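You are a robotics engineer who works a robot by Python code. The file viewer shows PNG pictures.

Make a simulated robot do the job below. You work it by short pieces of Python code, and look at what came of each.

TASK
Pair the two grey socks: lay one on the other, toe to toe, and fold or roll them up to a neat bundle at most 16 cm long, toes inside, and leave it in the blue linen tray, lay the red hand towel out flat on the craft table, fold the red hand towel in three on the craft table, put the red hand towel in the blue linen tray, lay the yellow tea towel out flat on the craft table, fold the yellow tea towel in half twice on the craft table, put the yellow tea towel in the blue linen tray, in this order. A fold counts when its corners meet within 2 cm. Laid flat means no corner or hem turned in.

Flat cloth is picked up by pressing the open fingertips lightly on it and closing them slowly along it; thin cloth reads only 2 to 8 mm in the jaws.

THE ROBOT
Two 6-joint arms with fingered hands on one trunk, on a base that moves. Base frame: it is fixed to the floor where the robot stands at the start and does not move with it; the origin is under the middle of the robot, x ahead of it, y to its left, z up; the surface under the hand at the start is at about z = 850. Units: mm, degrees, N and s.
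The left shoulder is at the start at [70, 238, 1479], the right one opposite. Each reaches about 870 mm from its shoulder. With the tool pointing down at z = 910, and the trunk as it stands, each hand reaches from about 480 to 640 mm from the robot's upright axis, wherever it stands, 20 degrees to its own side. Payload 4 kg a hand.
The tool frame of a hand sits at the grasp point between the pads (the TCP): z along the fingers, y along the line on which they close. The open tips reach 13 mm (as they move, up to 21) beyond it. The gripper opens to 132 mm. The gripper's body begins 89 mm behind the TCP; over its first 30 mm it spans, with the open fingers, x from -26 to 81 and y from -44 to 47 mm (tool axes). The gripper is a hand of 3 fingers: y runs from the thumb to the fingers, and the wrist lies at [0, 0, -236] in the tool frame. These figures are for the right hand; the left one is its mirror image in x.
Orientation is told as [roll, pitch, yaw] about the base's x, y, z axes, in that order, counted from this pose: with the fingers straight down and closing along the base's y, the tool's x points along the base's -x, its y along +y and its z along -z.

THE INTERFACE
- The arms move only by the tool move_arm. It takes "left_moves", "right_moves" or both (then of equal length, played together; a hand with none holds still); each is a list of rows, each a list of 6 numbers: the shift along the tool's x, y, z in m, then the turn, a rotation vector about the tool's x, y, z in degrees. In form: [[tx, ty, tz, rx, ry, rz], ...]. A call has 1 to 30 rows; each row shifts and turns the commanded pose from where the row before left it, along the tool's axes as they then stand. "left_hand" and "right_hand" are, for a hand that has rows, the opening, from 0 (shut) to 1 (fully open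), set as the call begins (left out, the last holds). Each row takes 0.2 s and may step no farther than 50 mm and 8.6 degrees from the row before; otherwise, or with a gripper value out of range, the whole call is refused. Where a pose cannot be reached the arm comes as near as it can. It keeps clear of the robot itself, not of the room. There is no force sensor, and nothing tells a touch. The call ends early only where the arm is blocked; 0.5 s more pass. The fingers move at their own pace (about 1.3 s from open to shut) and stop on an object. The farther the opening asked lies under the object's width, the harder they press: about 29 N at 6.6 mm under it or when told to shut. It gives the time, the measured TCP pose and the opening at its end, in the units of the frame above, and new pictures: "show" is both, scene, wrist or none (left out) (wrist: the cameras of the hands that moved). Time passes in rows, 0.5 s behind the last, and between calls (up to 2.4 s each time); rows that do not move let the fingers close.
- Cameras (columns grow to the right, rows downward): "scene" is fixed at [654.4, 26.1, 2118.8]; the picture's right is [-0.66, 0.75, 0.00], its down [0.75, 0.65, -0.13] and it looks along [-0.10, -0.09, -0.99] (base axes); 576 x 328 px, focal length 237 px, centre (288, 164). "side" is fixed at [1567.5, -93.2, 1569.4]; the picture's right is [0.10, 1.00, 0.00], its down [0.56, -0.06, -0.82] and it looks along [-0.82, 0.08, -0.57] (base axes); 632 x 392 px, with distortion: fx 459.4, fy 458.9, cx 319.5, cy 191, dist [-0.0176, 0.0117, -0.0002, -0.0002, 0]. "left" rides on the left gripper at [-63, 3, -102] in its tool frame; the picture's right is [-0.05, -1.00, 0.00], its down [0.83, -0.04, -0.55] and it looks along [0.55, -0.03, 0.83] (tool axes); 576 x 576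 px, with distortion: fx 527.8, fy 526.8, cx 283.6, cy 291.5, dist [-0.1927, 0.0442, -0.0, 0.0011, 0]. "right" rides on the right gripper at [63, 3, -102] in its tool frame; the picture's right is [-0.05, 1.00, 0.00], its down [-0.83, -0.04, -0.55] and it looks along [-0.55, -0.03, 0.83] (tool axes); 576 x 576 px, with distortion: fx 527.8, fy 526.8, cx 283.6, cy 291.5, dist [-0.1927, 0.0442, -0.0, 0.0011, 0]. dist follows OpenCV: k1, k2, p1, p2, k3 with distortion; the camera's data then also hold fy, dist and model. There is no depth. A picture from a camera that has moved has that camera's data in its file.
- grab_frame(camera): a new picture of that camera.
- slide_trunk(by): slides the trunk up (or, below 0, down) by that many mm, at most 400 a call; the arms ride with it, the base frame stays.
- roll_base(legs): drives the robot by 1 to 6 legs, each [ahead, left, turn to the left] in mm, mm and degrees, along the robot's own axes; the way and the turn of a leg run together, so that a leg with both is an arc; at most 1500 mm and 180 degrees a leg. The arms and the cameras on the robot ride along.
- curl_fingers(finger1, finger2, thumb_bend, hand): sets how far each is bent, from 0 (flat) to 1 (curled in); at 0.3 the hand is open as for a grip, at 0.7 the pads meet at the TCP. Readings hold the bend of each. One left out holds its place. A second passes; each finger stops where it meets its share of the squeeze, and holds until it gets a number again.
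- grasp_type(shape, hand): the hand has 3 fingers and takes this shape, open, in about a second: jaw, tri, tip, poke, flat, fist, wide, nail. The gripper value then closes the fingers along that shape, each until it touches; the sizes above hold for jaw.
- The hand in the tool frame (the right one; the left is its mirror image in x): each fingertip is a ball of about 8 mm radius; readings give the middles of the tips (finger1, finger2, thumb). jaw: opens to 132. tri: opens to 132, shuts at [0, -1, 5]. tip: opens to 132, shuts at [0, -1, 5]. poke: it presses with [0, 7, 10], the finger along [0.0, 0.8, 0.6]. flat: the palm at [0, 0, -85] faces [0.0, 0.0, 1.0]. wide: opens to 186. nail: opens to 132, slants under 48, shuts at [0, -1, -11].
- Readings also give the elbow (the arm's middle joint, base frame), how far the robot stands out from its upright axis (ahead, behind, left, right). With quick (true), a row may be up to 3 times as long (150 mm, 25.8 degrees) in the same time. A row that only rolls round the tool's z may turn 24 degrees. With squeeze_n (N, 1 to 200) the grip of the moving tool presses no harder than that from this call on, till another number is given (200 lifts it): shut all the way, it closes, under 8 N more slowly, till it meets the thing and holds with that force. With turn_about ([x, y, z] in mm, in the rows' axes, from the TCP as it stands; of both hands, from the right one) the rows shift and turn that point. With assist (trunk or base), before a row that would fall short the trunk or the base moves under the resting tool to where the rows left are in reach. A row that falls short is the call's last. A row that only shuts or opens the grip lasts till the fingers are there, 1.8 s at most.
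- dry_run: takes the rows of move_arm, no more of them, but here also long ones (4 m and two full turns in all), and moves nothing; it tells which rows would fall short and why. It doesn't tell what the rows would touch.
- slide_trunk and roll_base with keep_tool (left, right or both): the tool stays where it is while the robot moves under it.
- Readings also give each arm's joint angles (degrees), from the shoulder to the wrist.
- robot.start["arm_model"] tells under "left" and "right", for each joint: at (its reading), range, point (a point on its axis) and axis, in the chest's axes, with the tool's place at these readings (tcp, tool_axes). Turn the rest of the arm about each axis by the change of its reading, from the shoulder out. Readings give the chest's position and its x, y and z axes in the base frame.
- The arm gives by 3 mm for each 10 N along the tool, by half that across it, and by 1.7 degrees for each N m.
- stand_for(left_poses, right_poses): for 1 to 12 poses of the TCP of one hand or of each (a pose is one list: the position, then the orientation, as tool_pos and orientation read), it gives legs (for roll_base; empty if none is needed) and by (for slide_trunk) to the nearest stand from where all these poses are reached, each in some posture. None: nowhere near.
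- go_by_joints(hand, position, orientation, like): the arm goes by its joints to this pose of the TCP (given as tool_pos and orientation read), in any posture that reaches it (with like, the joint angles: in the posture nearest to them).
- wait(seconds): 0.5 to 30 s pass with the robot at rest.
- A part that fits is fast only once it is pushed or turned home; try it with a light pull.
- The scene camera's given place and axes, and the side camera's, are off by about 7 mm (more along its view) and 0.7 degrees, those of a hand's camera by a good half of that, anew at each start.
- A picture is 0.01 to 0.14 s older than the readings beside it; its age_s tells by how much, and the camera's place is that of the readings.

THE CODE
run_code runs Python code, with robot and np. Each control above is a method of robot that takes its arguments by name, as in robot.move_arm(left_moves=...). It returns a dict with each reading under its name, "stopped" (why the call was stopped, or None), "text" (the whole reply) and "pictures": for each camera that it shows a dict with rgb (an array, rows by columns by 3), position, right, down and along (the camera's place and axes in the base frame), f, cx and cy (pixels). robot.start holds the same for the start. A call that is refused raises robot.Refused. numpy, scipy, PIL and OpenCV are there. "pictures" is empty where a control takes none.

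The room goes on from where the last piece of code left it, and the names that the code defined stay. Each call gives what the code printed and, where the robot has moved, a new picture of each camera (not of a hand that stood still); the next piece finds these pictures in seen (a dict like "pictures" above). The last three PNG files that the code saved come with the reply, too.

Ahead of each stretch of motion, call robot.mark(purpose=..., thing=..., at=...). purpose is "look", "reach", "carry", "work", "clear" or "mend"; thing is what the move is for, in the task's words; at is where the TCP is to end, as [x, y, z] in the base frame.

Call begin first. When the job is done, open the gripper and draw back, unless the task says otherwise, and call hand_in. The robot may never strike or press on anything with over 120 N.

Request:
begin()

```text
The code runs in /workdir/runs/start0.
clock: 0.0
left_tool_pos: [489.0, 219.9, 1053.6]
left_orientation: [0.1, -0.1, 0.1]
left_opening: 131.8
left_shape: jaw
left_bend: [0.3, 0.3, 0.3]
left_fingertips: [[-11.7, 74.6, 5.2], [12.3, 74.3, 5.0], [-0.1, -75.1, 4.1]]
left_joint angles: [18.0, -2.3, 0.0, 95.8, -2.2, -114.2, 89.9]
left_elbow: [196.6, 224.7, 1185.7]
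right_tool_pos: [576.0, -220.9, 1101.9]
right_orientation: [0.0, -0.1, 0.1]
right_opening: 131.9
right_shape: jaw
right_bend: [0.3, 0.3, 0.3]
right_fingertips: [[11.9, 74.2, 5.3], [-12.3, 74.7, 4.7], [-0.4, -74.0, 3.7]]
right_joint angles: [36.2, -2.8, 0.0, 76.5, -2.7, -113.1, -89.4]
right_elbow: [284.3, -222.0, 1238.9]
trunk travel left (down, up): [-925.0, 15.0]
robot x, y, heading: [-1.8, -2.4, 0.1]
stands out: [615.0, 251.0, 304.0, 307.0]
chest position: [-9.2, -6.2, 1481.9]
chest axes: [[1.0, 0.0003, 0.0065], [-0.0003, 1.0, 0.0036], [-0.0065, -0.0036, 1.0]]
at 0 s; pictures: scene, right, left, side
```

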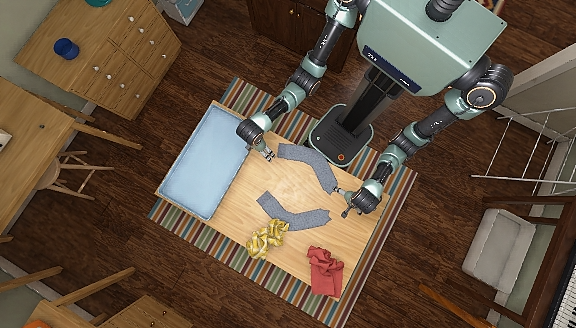

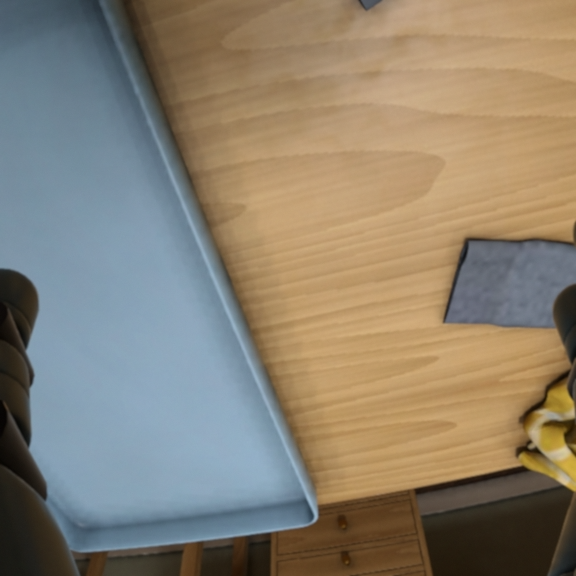

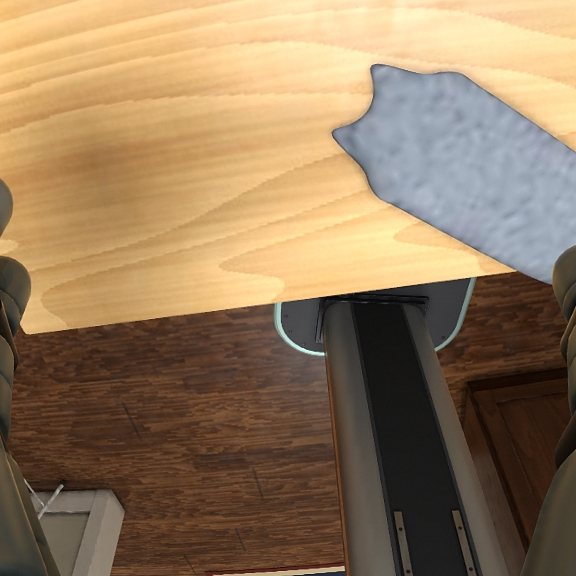

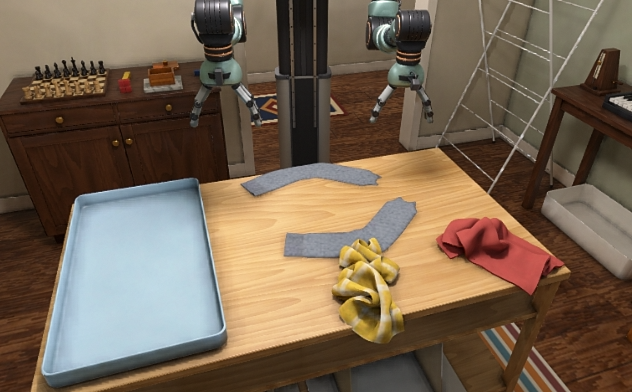

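```python
import numpy as np, cv2, json
from PIL import Image
S=robot.start
print(S.keys())
for k,v in S['pictures'].items():
    print(k,{a:(b if a!='rgb' else b.shape) for a,b in v.items()})
print(json.dumps(S['arm_model'],default=str))
for k in ['scene','side']:
    im=Image.fromarray(S['pictures'][k]['rgb']); im=im.resize((im.width*3,im.height*3),Image.LANCZOS); im.save(k+'_big.png')
```

```text
dict_keys(['stopped', 'text', 'clock', 'left_tool_pos', 'left_orientation', 'left_opening', 'left_shape', 'left_bend', 'left_fingertips', 'left_joint angles', 'left_elbow', 'right_tool_pos', 'right_orientation', 'right_opening', 'right_shape', 'right_bend', 'right_fingertips', 'right_joint angles', 'right_elbow', 'trunk travel left (down, up)', 'robot x, y, heading', 'stands out', 'chest position', 'chest axes', 'pictures', 'arm_model'])
scene {'position': array([ 654.4,   26.1, 2118.8]), 'right': array([-0.6564,  0.7544,  0.    ]), 'down': array([ 0.7479,  0.6507, -0.1315]), 'along': array([-0.0992, -0.0863, -0.9913]), 'f': 237.3, 'cx': 288.0, 'cy': 164.0, 'age_s': 0.035, 'rgb': (328, 576, 3)}
right {'position': array([ 513.5, -218.7, 1202.9]), 'right': array([5.100e-02, 9.987e-01, 9.000e-04]), 'down': array([ 0.8291, -0.0428,  0.5575]), 'along': array([ 0.5568, -0.0277, -0.8302]), 'f': 527.8, 'cx': 283.6, 'cy': 291.5, 'fy': 526.8, 'dist': array([-0.1927,  0.0442, -0.    ,  0.0011,  0.    ]), 'model': 'radial', 'age_s': 0.022, 'rgb': (576, 576, 3)}
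left {'position': array([ 552. ,  225. , 1156.5]), 'right': array([ 5.500e-02, -9.985e-01, -7.000e-04]), 'down': array([-0.8311, -0.0462,  0.5542]), 'along': array([-0.5534, -0.0299, -0.8324]), 'f': 527.8, 'cx': 283.6, 'cy': 291.5, 'fy': 526.8, 'dist': array([-0.1927,  0.0442, -0.    ,  0.0011,  0.    ]), 'model': 'radial', 'age_s': 0.031, 'rgb': (576, 576, 3)}
side {'position': array([1567.5,  -93.2, 1569.4]), 'right': array([0.0989, 0.9951, 0.    ]), 'down': array([ 0.5643, -0.0561, -0.8237]), 'along': array([-0.8196,  0.0815, -0.5671]), 'f': 459.4, 'cx': 319.5, 'cy': 191.0, 'fy': 458.9, 'dist': array([-0.0176,  0.0117, -0.0002, -0.0002,  0.    ]), 'model': 'radial', 'age_s': 0.027, 'rgb': (392, 632, 3)}
{"left": {"at": [18.02, -2.3, 0.0, 95.83, -2.2, -114.17, 89.9], "range": [[-66.0, 170.0], [-23.0, 147.0], [0.0, 0.0], [2.0, 144.0], [-164.0, 164.0], [-115.0, 115.0], [-172.0, 172.0]], "point": [[79.6, 173.2, -3.3], [79.6, 243.0, -3.5], [108.7, 238.8, -95.1], [205.2, 229.1, -299.6], [309.7, 228.3, -286.8], [506.5, 229.5, -201.4], [505.8, 229.2, -256.4]], "axis": [[0.0, -1.0, 0.0036], [0.9529, 0.0011, 0.3031], [0.0, 0.0, 0.0], [-0.0122, -0.999, 0.0419], [-0.9172, -0.0055, -0.3983], [0.0031, -1.0, 0.0067], [0.0122, 0.0068, 0.9999]], "slides": [false, false, false, false, false, false, false], "tcp": [503.6, 227.9, -437.7], "tool_axes": [[-0.9999, -0.0013, 0.0122], [-0.0014, 1.0, -0.0067], [-0.0122, -0.0068, -0.9999]]}, "right": {"at": [36.19, -2.82, 0.0, 76.55, -2.66, -113.06, -89.41], "range": [[-66.0, 170.0], [-23.0, 147.0], [0.0, 0.0], [2.0, 144.0], [-164.0, 164.0], [-115.0, 115.0], [-172.0, 172.0]], "point": [[79.6, -162.5, -2.1], [79.6, -232.3, -1.8], [135.8, -227.9, -79.7], [291.2, -217.4, -244.0], [395.9, -214.8, -233.2], [594.3, -212.0, -151.5], [593.6, -212.4, -206.5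]], "axis": [[0.0, -1.0, 0.0036], [-0.8109, -0.0021, -0.5852], [0.0, 0.0, 0.0], [0.0288, -0.9989, -0.0363], [0.9246, 0.0128, 0.3807], [0.0112, -0.9999, 0.0066], [-0.0119, -0.0067, -0.9999]], "slides": [false, false, false, false, false, false, false], "tcp": [591.5, -213.6, -387.8], "tool_axes": [[-0.9999, -0.0009, 0.0119], [-0.0009, 1.0, -0.0067], [-0.0119, -0.0067, -0.9999]]}}
at 0 s; pictures: scene_big.png, side_big.png
```

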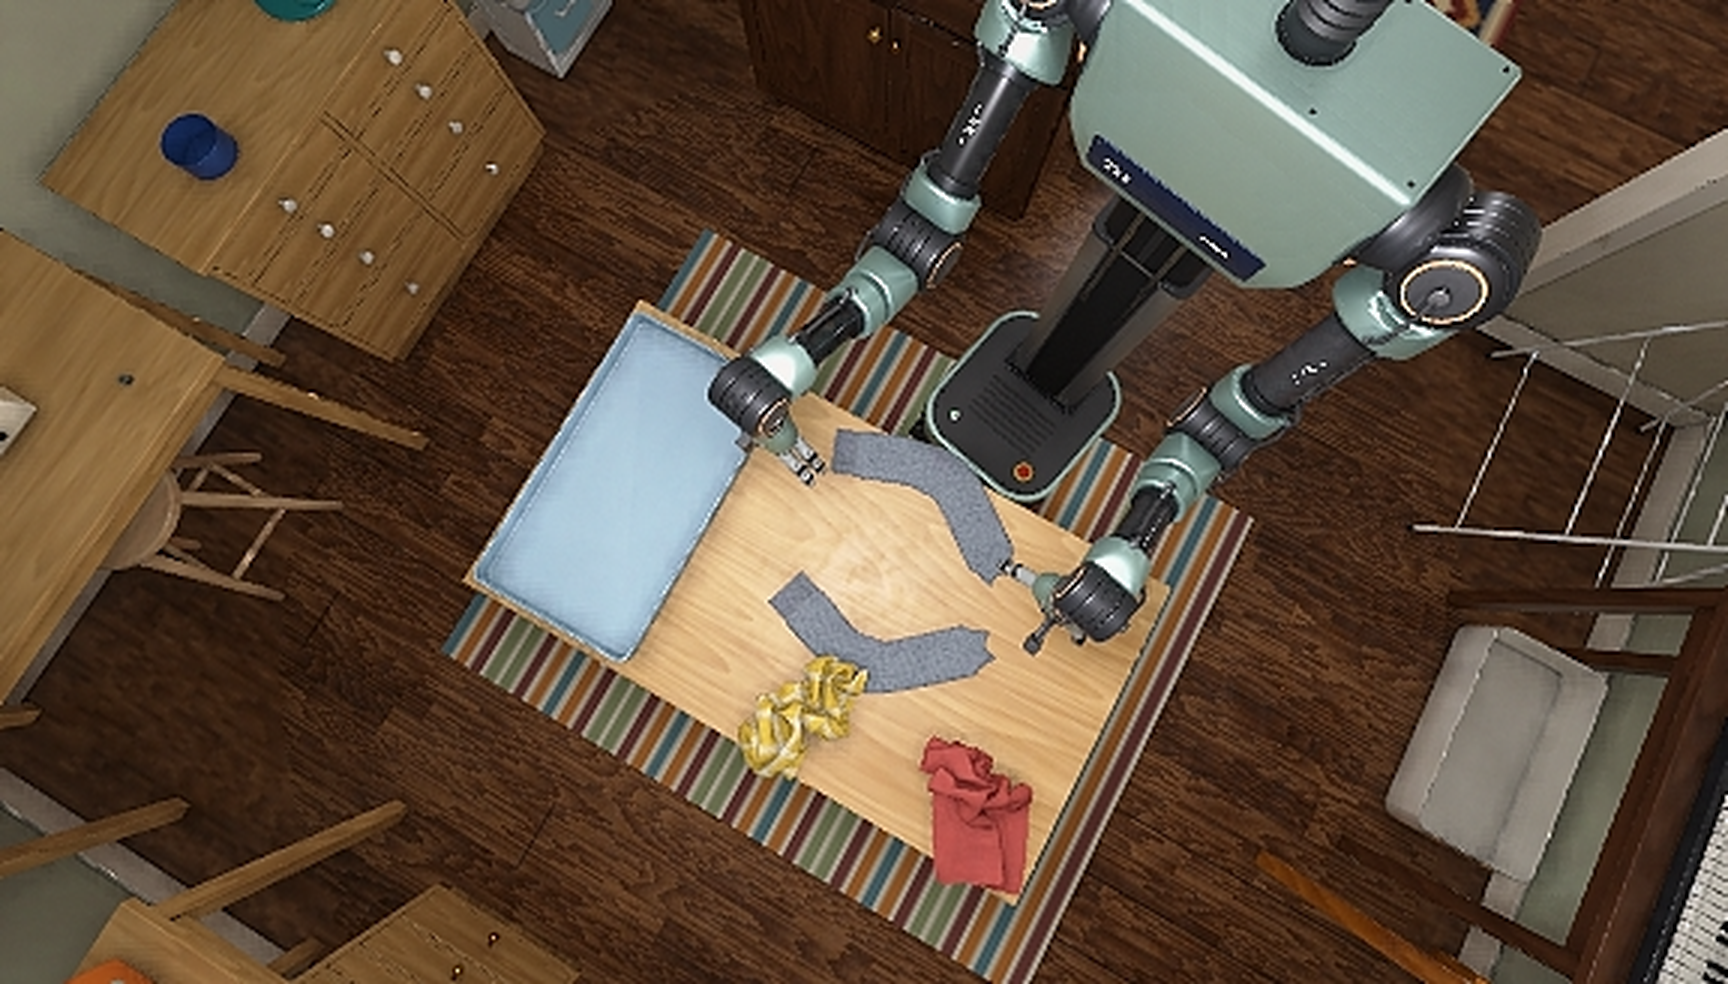

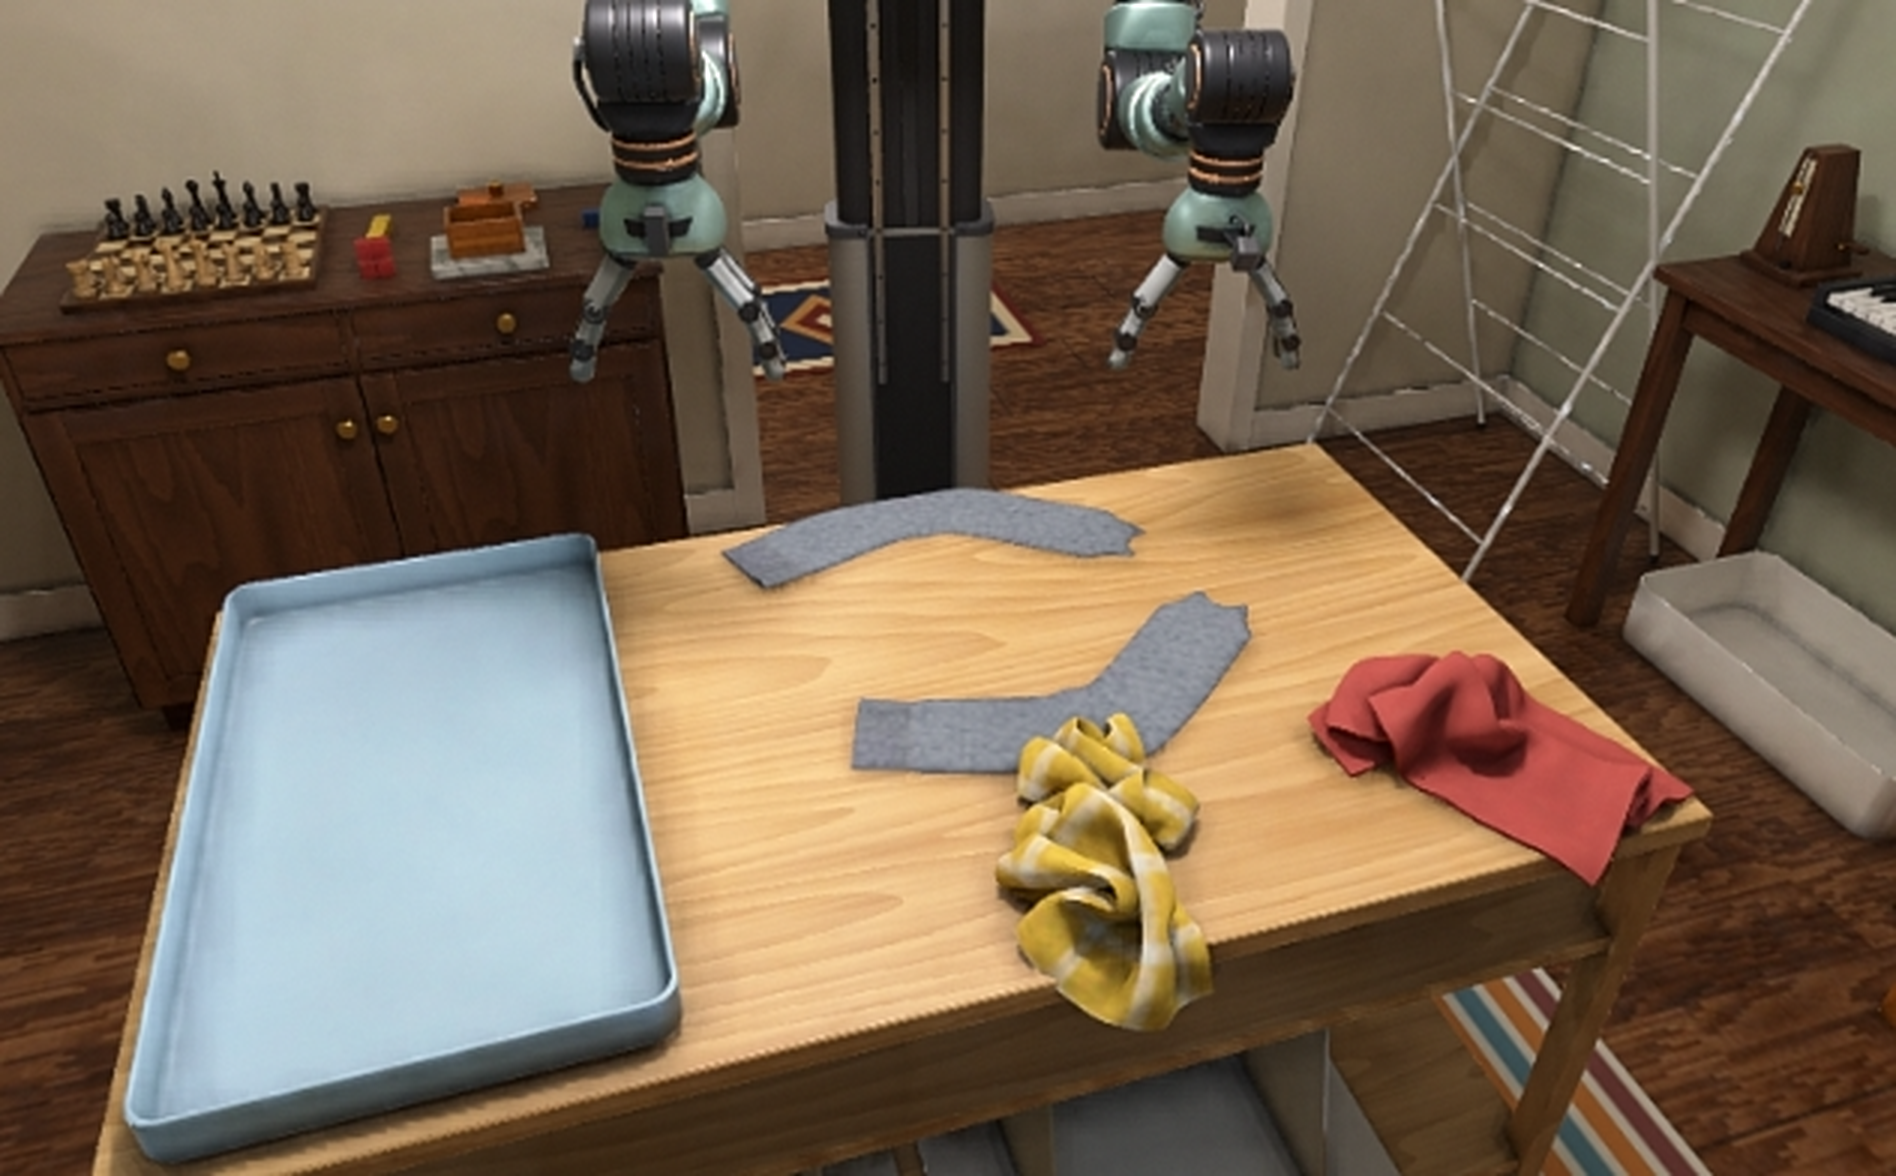

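```python
from scipy.spatial.transform import Rotation as Rot
from scipy.spatial.transform import Slerp
def proj(c,P):
    P=np.atleast_2d(np.asarray(P,float))-c['position']
    x=P@c['right']; y=P@c['down']; z=P@c['along']
    z=np.where(z<1,np.nan,z)
    x=x/z;y=y/z
    if 'dist' in c:
        k1,k2,p1,p2,k3=c['dist']; r2=x*x+y*y
        r2=np.where(r2>1.3,np.nan,r2)
        d=1+k1*r2+k2*r2*r2+k3*r2**3
        x,y=x*d+2*p1*x*y+p2*(r2+2*x*x), y*d+p1*(r2+2*y*y)+2*p2*x*y
    return np.stack([c['f']*x+c['cx'],c.get('fy',c['f'])*y+c['cy']],-1)
def ray(c,uv):
    uv=np.atleast_2d(np.asarray(uv,float))
    K=np.array([[c['f'],0,c['cx']],[0,c.get('fy',c['f']),c['cy']],[0,0,1]])
    n=cv2.undistortPointsIter(uv.reshape(-1,1,2),K,np.array(c.get('dist',np.zeros(5)),float),None,None,(3,50,1e-9)).reshape(-1,2)
    d=n[:,:1]*c['right']+n[:,1:]*c['down']+c['along']
    return d/np.linalg.norm(d,axis=1,keepdims=True)
def back(c,uv,z=850):
    d=ray(c,uv); t=(z-c['position'][2])/d[:,2]
    return c['position']+d*t[:,None]
def tri(cs,uvs):
    A=np.zeros((3,3));b=np.zeros(3)
    for c,uv in zip(cs,uvs):
        d=ray(c,uv)[0]; M=np.eye(3)-np.outer(d,d); A+=M; b+=M@c['position']
    p=np.linalg.solve(A,b)
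    return p,[round(float(np.linalg.norm(np.cross(p-c['position'],ray(c,uv)[0]))),1) for c,uv in zip(cs,uvs)]
def ortho(c,z=850,xr=(250,1050),yr=(-700,600),s=1.2,grid=True,name=None):
    # image: up = +x (away from robot), left = +y
    W=int((yr[1]-yr[0])*s);H=int((xr[1]-xr[0])*s)
    Y,X=np.meshgrid(yr[1]-np.arange(W)/s,xr[1]-np.arange(H)/s)
    uv=proj(c,np.stack([X.ravel(),Y.ravel(),np.full(X.size,z)],-1)).reshape(H,W,2)
    uv=np.nan_to_num(uv,nan=-100).astype(np.float32)
    im=cv2.remap(c['rgb'],uv[...,0],uv[...,1],cv2.INTER_CUBIC)
    if grid:
        g=im.copy()
        for x in range(int(np.ceil(xr[0]/50)*50),int(xr[1])+1,50):
            r=int(round((xr[1]-x)*s)); cv2.line(g,(0,r),(W,r),(255,255,255) if x%100 else (0,0,0),1)
        for y in range(int(np.ceil(yr[0]/50)*50),int(yr[1])+1,50):
            q=int(round((yr[1]-y)*s)); cv2.line(g,(q,0),(q,H),(255,255,255) if y%100 else (0,0,0),1)
        im=cv2.addWeighted(im,0.75,g,0.25,0)
        st=100 if s<2 else 50
        for x in range(int(np.ceil(xr[0]/st)*st),int(xr[1])+1,st):
            r=int(round((xr[1]-x)*s)); cv2.putText(im,str(x),(2,r+4),0,0.45,(0,255,255),1)
        for y in range(int(np.ceil(yr[0]/st)*st),int(yr[1])+1,st):
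            q=int(round((yr[1]-y)*s)); cv2.putText(im,str(y),(q-15,12),0,0.45,(0,255,255),1)
    if name: Image.fromarray(im).save(name)
    return im
P0=S['pictures']
ortho(P0['scene'],name='o_scene.png');ortho(P0['side'],name='o_side.png')
a=ortho(P0['left']);b=ortho(P0['right'])
Image.fromarray(np.where(a.sum(2,keepdims=True)>200,a,b)).save('o_hands.png')
```

```text
at 0 s; pictures: o_scene.png, o_side.png, o_hands.png
```

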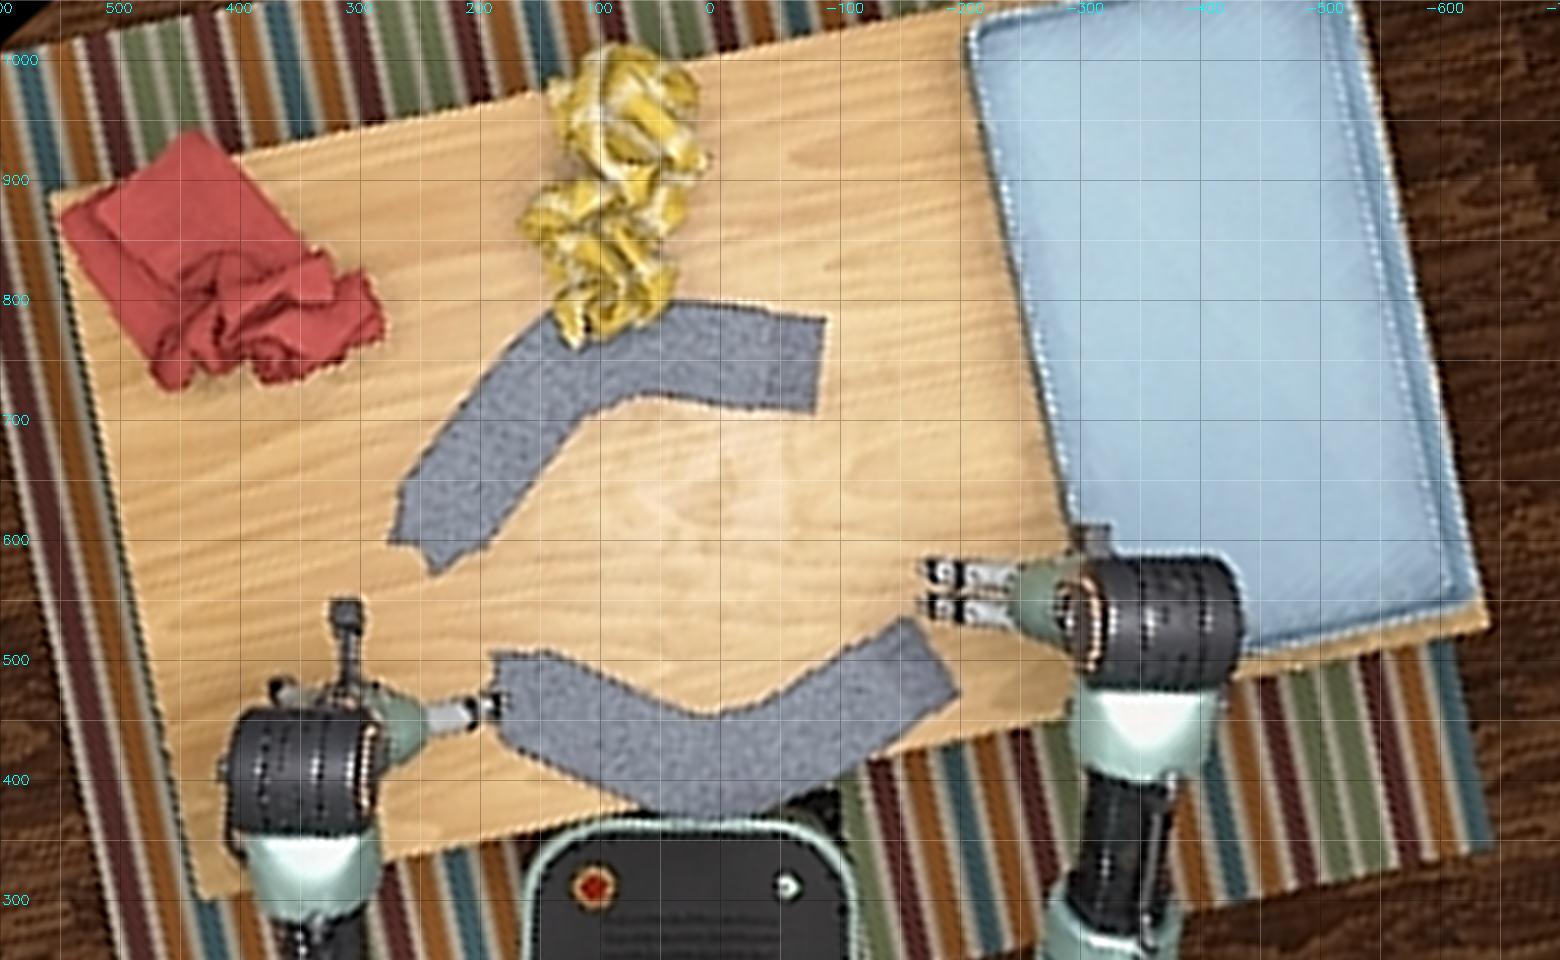

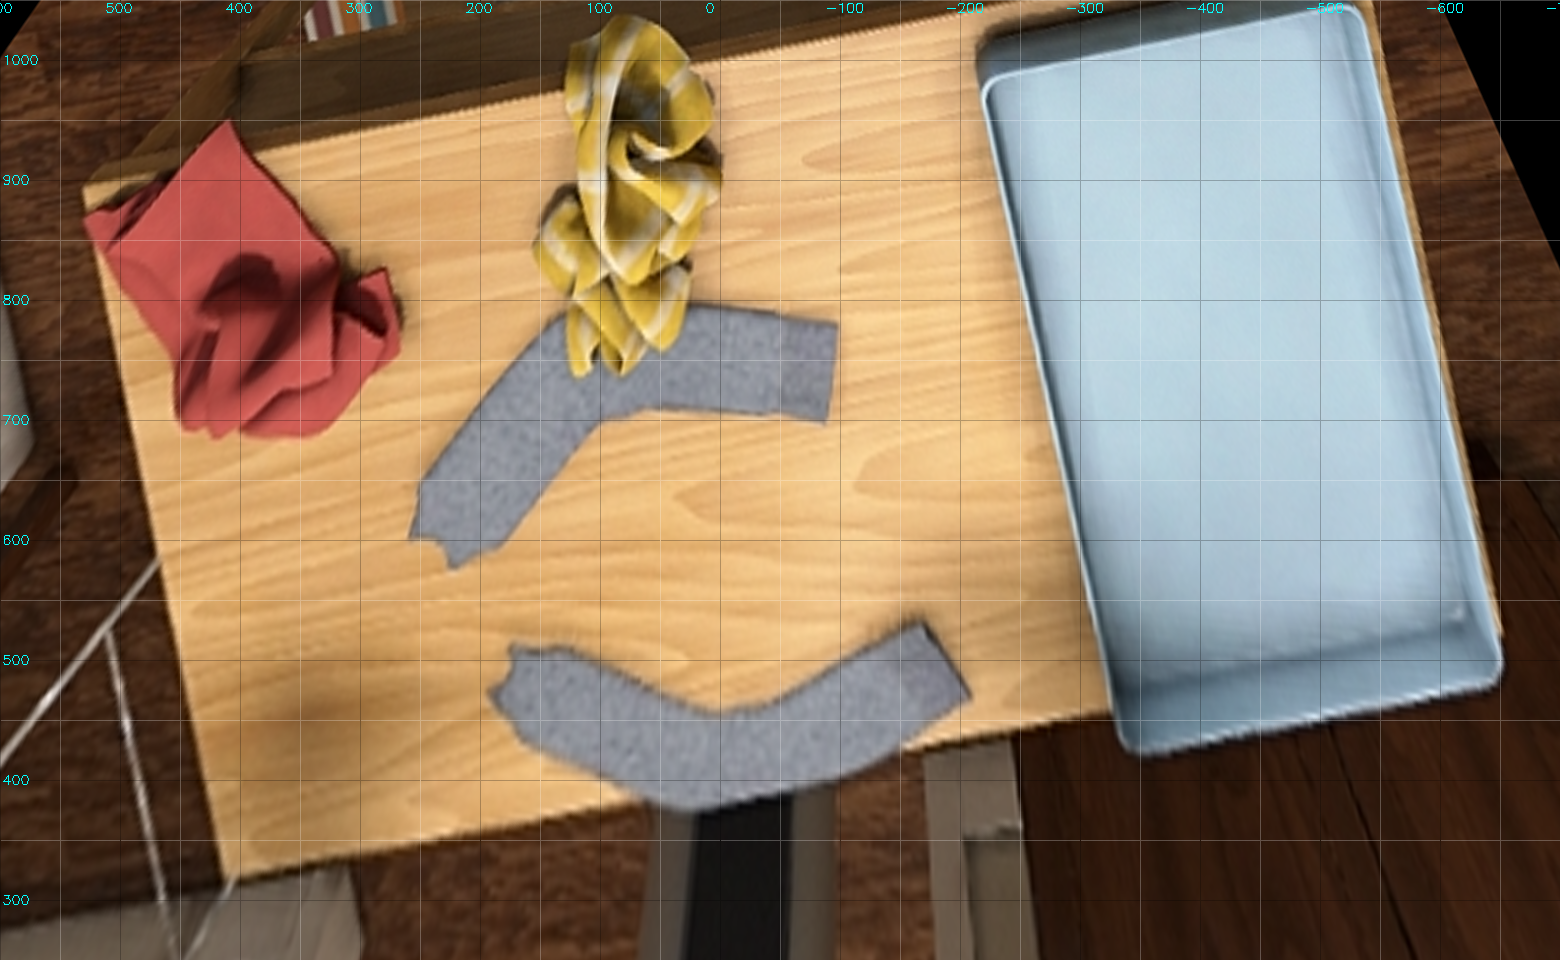

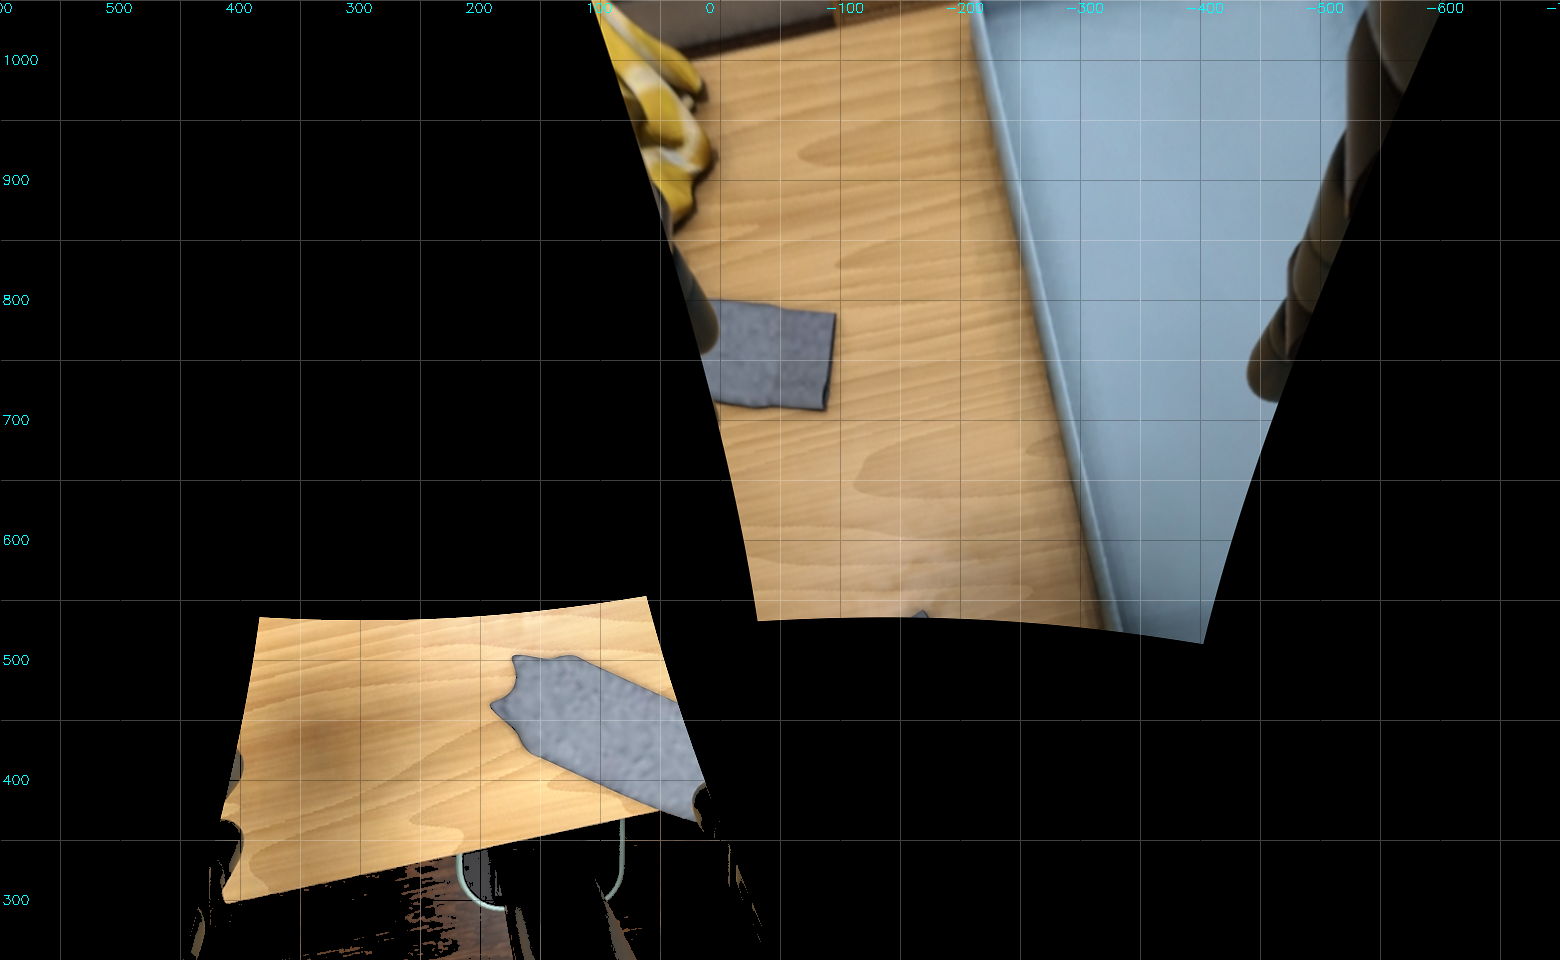

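```python
def crop(c,box,k=4,name=None):
    im=Image.fromarray(c['rgb']).crop(box); im=im.resize((int(im.width*k),int(im.height*k)),Image.BICUBIC)
    if name: im.save(name)
    return im
crop(P0['right'],(420,200,576,360),6,'a.png')
crop(P0['left'],(300,30,576,300),4,'b.png')
crop(P0['side'],(300,180,600,392),6,'c.png')
print([m for m in dir(robot) if not m.startswith('_')])
```

```text
['Refused', 'start']
at 0 s; pictures: a.png, b.png, c.png
```

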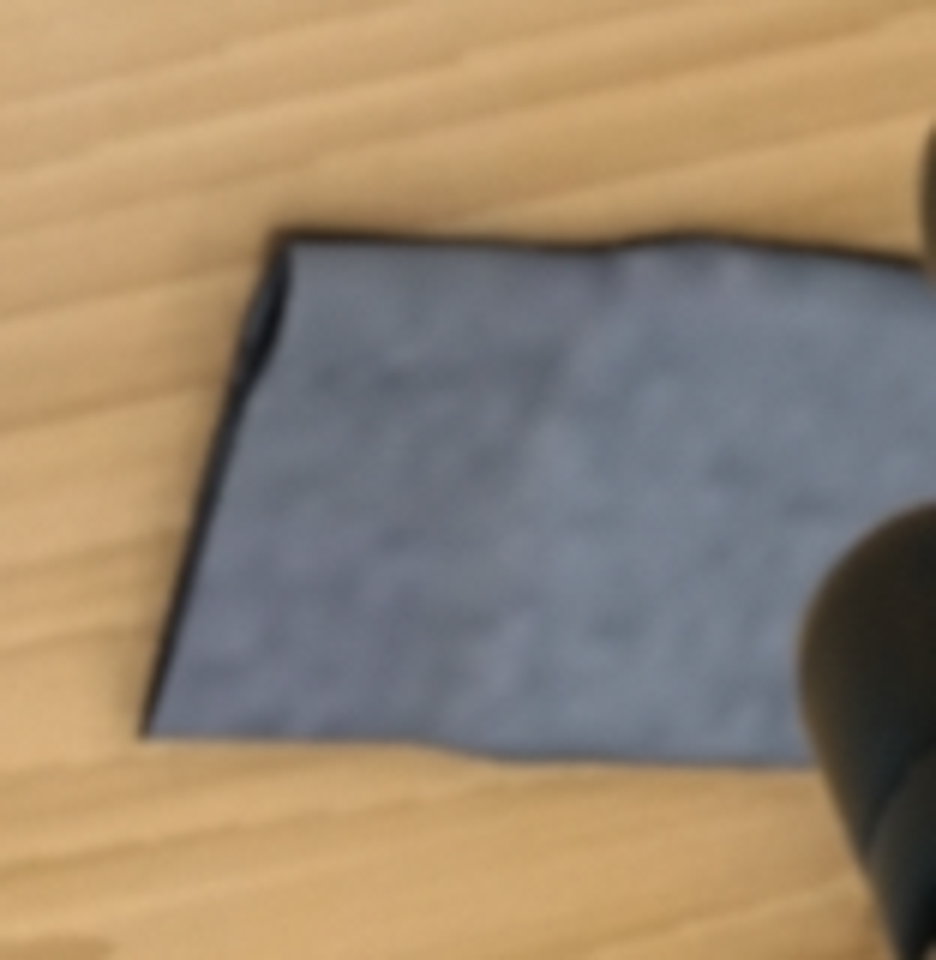

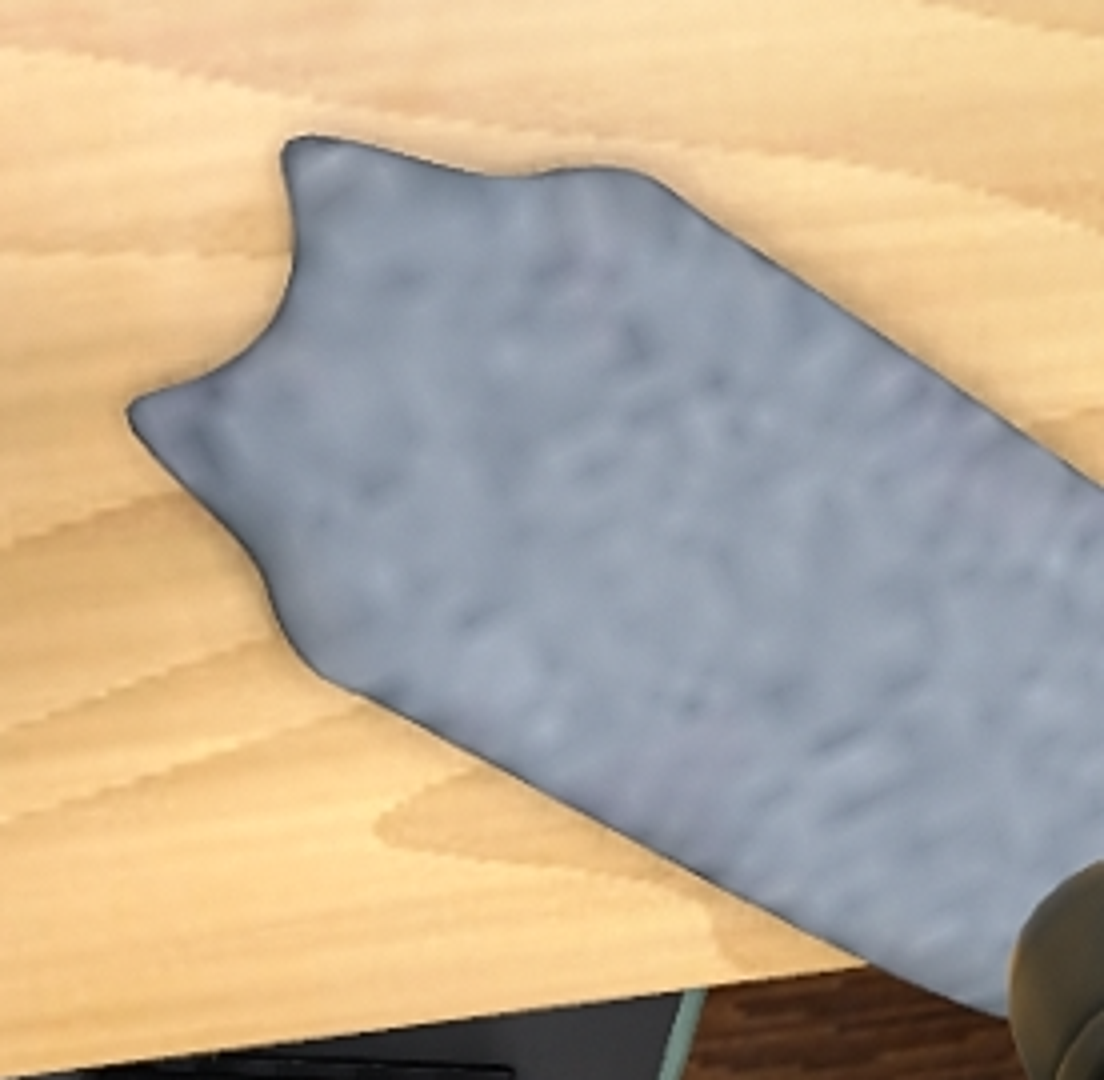

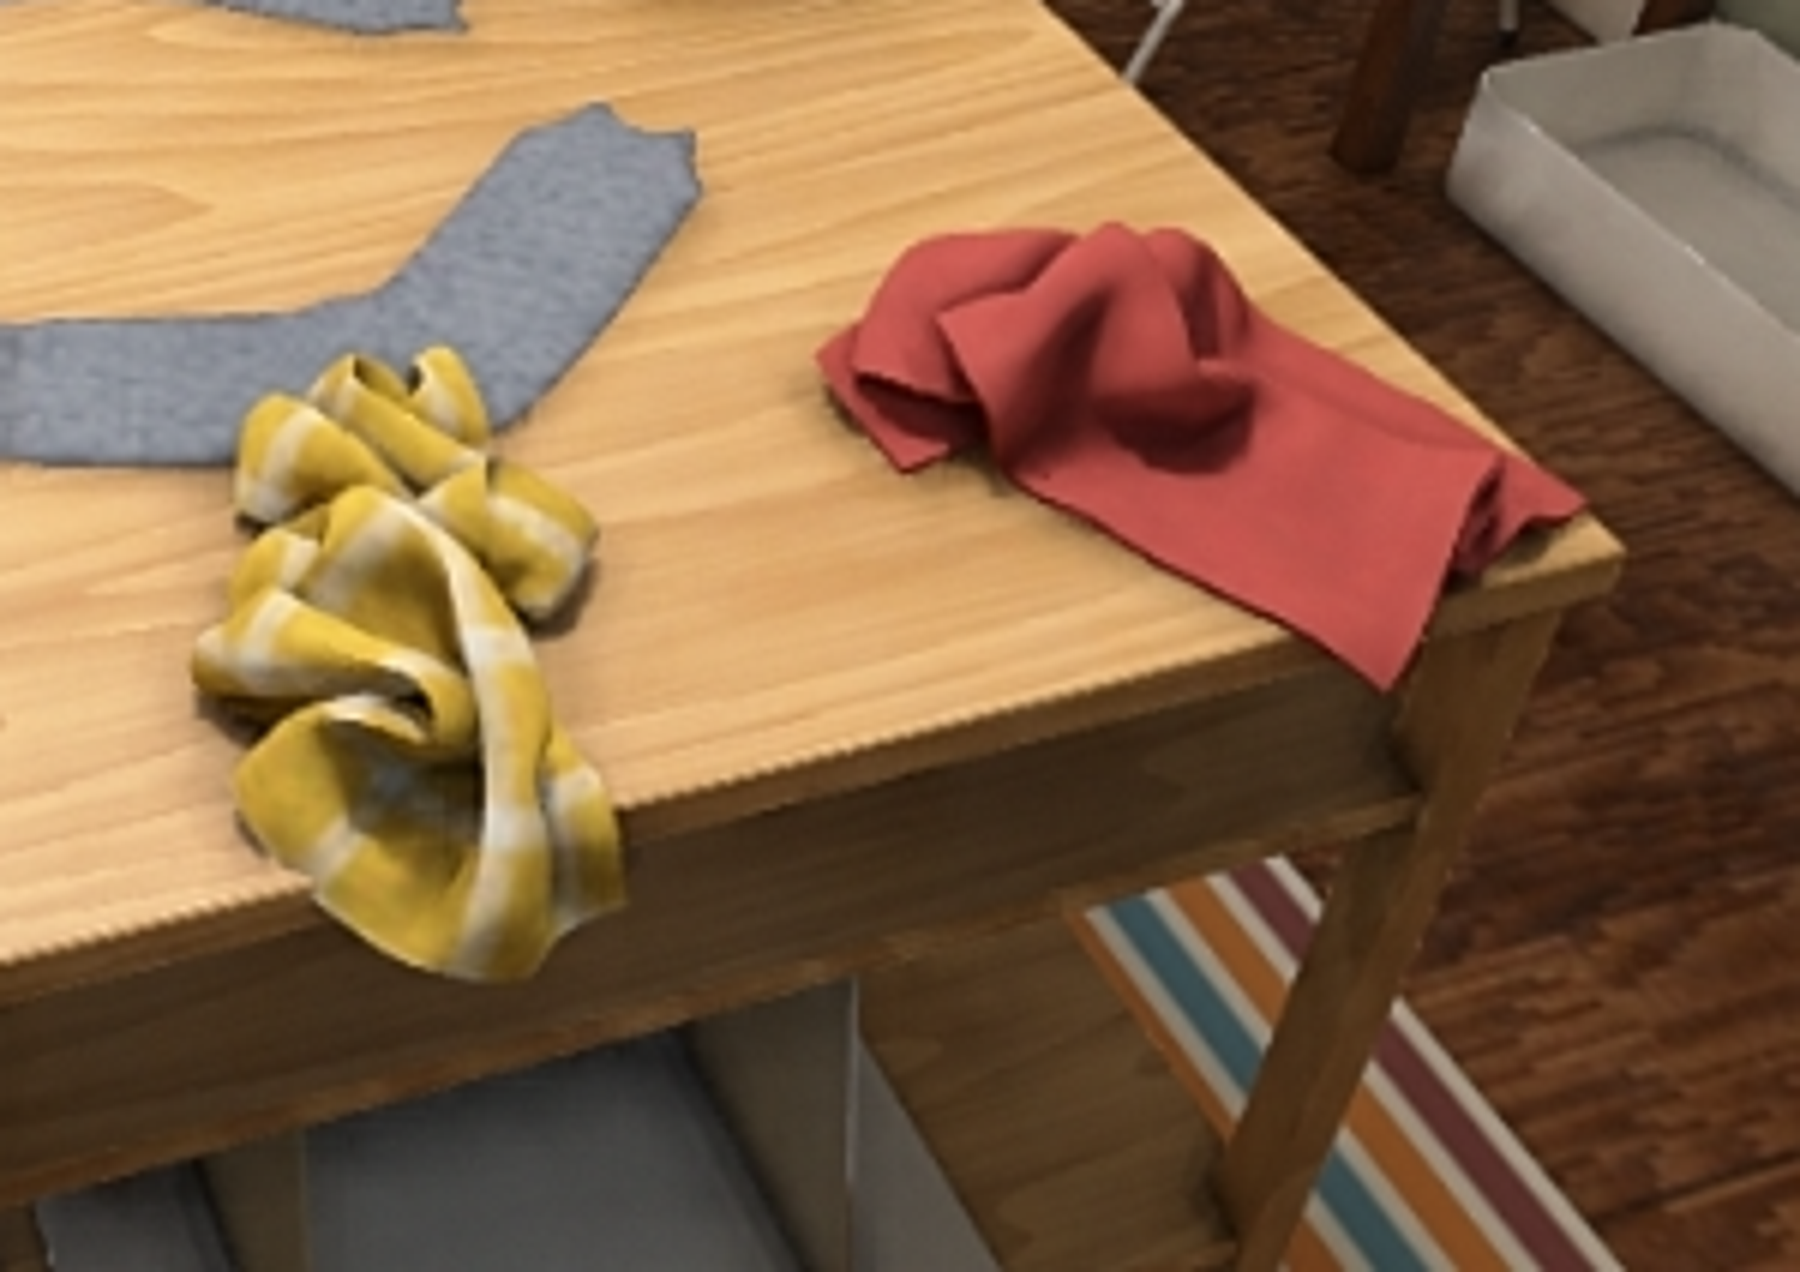

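```python
from scipy.optimize import least_squares
AM=S['arm_model']
R0=np.diag([-1.,1,-1])
def rpy2R(o): return Rot.from_euler('xyz',o,degrees=True).as_matrix()@R0
def R2rpy(R): return Rot.from_matrix(R@R0.T).as_euler('xyz',degrees=True)
JI=[0,1,3,4,5,6]
def rodr(a,t):
    K=np.array([[0,-a[2],a[1]],[a[2],0,-a[0]],[-a[1],a[0],0]]); return np.eye(3)+np.sin(t)*K+(1-np.cos(t))*K@K
_AM={h:dict(ax=[np.array(AM[h]['axis'][j])/np.linalg.norm(AM[h]['axis'][j]) for j in JI],pt=[np.array(AM[h]['point'][j]) for j in JI],at=np.array(AM[h]['at'])[JI],
    rng=np.array(AM[h]['range'])[JI],tcp=np.array(AM[h]['tcp']),R=Rot.from_matrix(np.array(AM[h]['tool_axes']).T).as_matrix()) for h in AM}
def fk(h,q,jac=False):
    m=_AM[h]; R=np.eye(3); t=np.zeros(3); A=[];P=[]
    for i in range(6):
        A.append(R@m['ax'][i]); P.append(R@m['pt'][i]+t)
        Ri=rodr(m['ax'][i],np.radians(q[i]-m['at'][i])); ti=m['pt'][i]-Ri@m['pt'][i]
        t=R@ti+t; R=R@Ri
    p=R@m['tcp']+t; Rt=R@m['R']
    if jac: return p,Rt,np.array(A),np.array(P)
    return p,Rt
def ik(h,p,R,q0=None,it=60):
    m=_AM[h]; q=np.array(m['at'] if q0 is None else q0,float)
    for k in range(it):
        pp,RR,A,P=fk(h,q,True)
        e=np.r_[p-pp,200*cv2.Rodrigues(R@RR.T)[0].ravel()]
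        if np.linalg.norm(e)<0.2: break
        J=np.r_[np.cross(A,pp-P).T,200*A.T]
        dq=np.degrees(np.linalg.solve(J.T@J+np.eye(6)*25,J.T@e))
        dq*=min(1,20/np.abs(dq).max())
        q=np.clip(q+dq,m['rng'][:,0],m['rng'][:,1])
    return q,np.linalg.norm(e)
def Rz(a): return Rot.from_euler('z',a,degrees=True).as_matrix()
def chest_of(x,y,hd,z):
    return np.array([x,y,0])+Rz(hd)@np.array([-7.4,-3.8,0])+[0,0,z], Rz(hd)@np.array(S['chest axes']).T
def ikw(h,p,R,ch,q0=None):
    return ik(h,ch[1].T@(np.array(p,float)-ch[0]),ch[1].T@R,q0)
def tool(yaw=0,tilt=0,az=0):
    # yaw about vertical; then lean the tip toward azimuth az by tilt
    ax=np.array([np.sin(np.radians(az)),-np.cos(np.radians(az)),0])
    return Rot.from_rotvec(ax*np.radians(tilt)).as_matrix()@Rz(yaw)@R0
print(tool(0,30,0)[:,2])
for zc in [1482,1400,1300]:
  for tilt in [0,25,45]:
    ch=chest_of(0,0,0,zc); print('chest',zc,'tilt',tilt)
    for y in [450,300,150,0,-100]:
        ok=[];q=None
        for x in range(260,960,20):
            q_,e=ikw('left',[x,y,865],tool(0,tilt,0),ch,q)
            if e<1: ok.append(x); q=q_
        print('   y',y,(ok[0],ok[-1]) if ok else None,end='')
    print()
```

```text
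[ 0.5        0.        -0.8660254]
chest 1482 tilt 0
   y 450 (260, 540)   y 300 (260, 580)   y 150 (260, 580)   y 0 (520, 520)   y -100 None
chest 1482 tilt 25
   y 450 (260, 620)   y 300 (260, 660)   y 150 (260, 660)   y 0 (600, 600)   y -100 None
chest 1482 tilt 45
   y 450 (260, 640)   y 300 (260, 680)   y 150 (260, 680)   y 0 (620, 620)   y -100 None
chest 1400 tilt 0
   y 450 (260, 580)   y 300 (260, 620)   y 150 (340, 620)   y 0 (580, 580)   y -100 None
chest 1400 tilt 25
   y 450 (280, 680)   y 300 (260, 720)   y 150 (420, 700)   y 0 None   y -100 None
chest 1400 tilt 45
   y 450 (340, 720)   y 300 (260, 760)   y 150 (400, 740)   y 0 (700, 700)   y -100 None
chest 1300 tilt 0
   y 450 (340, 640)   y 300 (260, 660)   y 150 (420, 660)   y 0 None   y -100 None
chest 1300 tilt 25
   y 450 (420, 720)   y 300 (300, 760)   y 150 (500, 760)   y 0 (720, 720)   y -100 None
chest 1300 tilt 45
   y 450 (440, 780)   y 300 (280, 800)   y 150 (540, 800)   y 0 (760, 760)   y -100 None
at 0 s; pictures: none, as the robot has not moved
```

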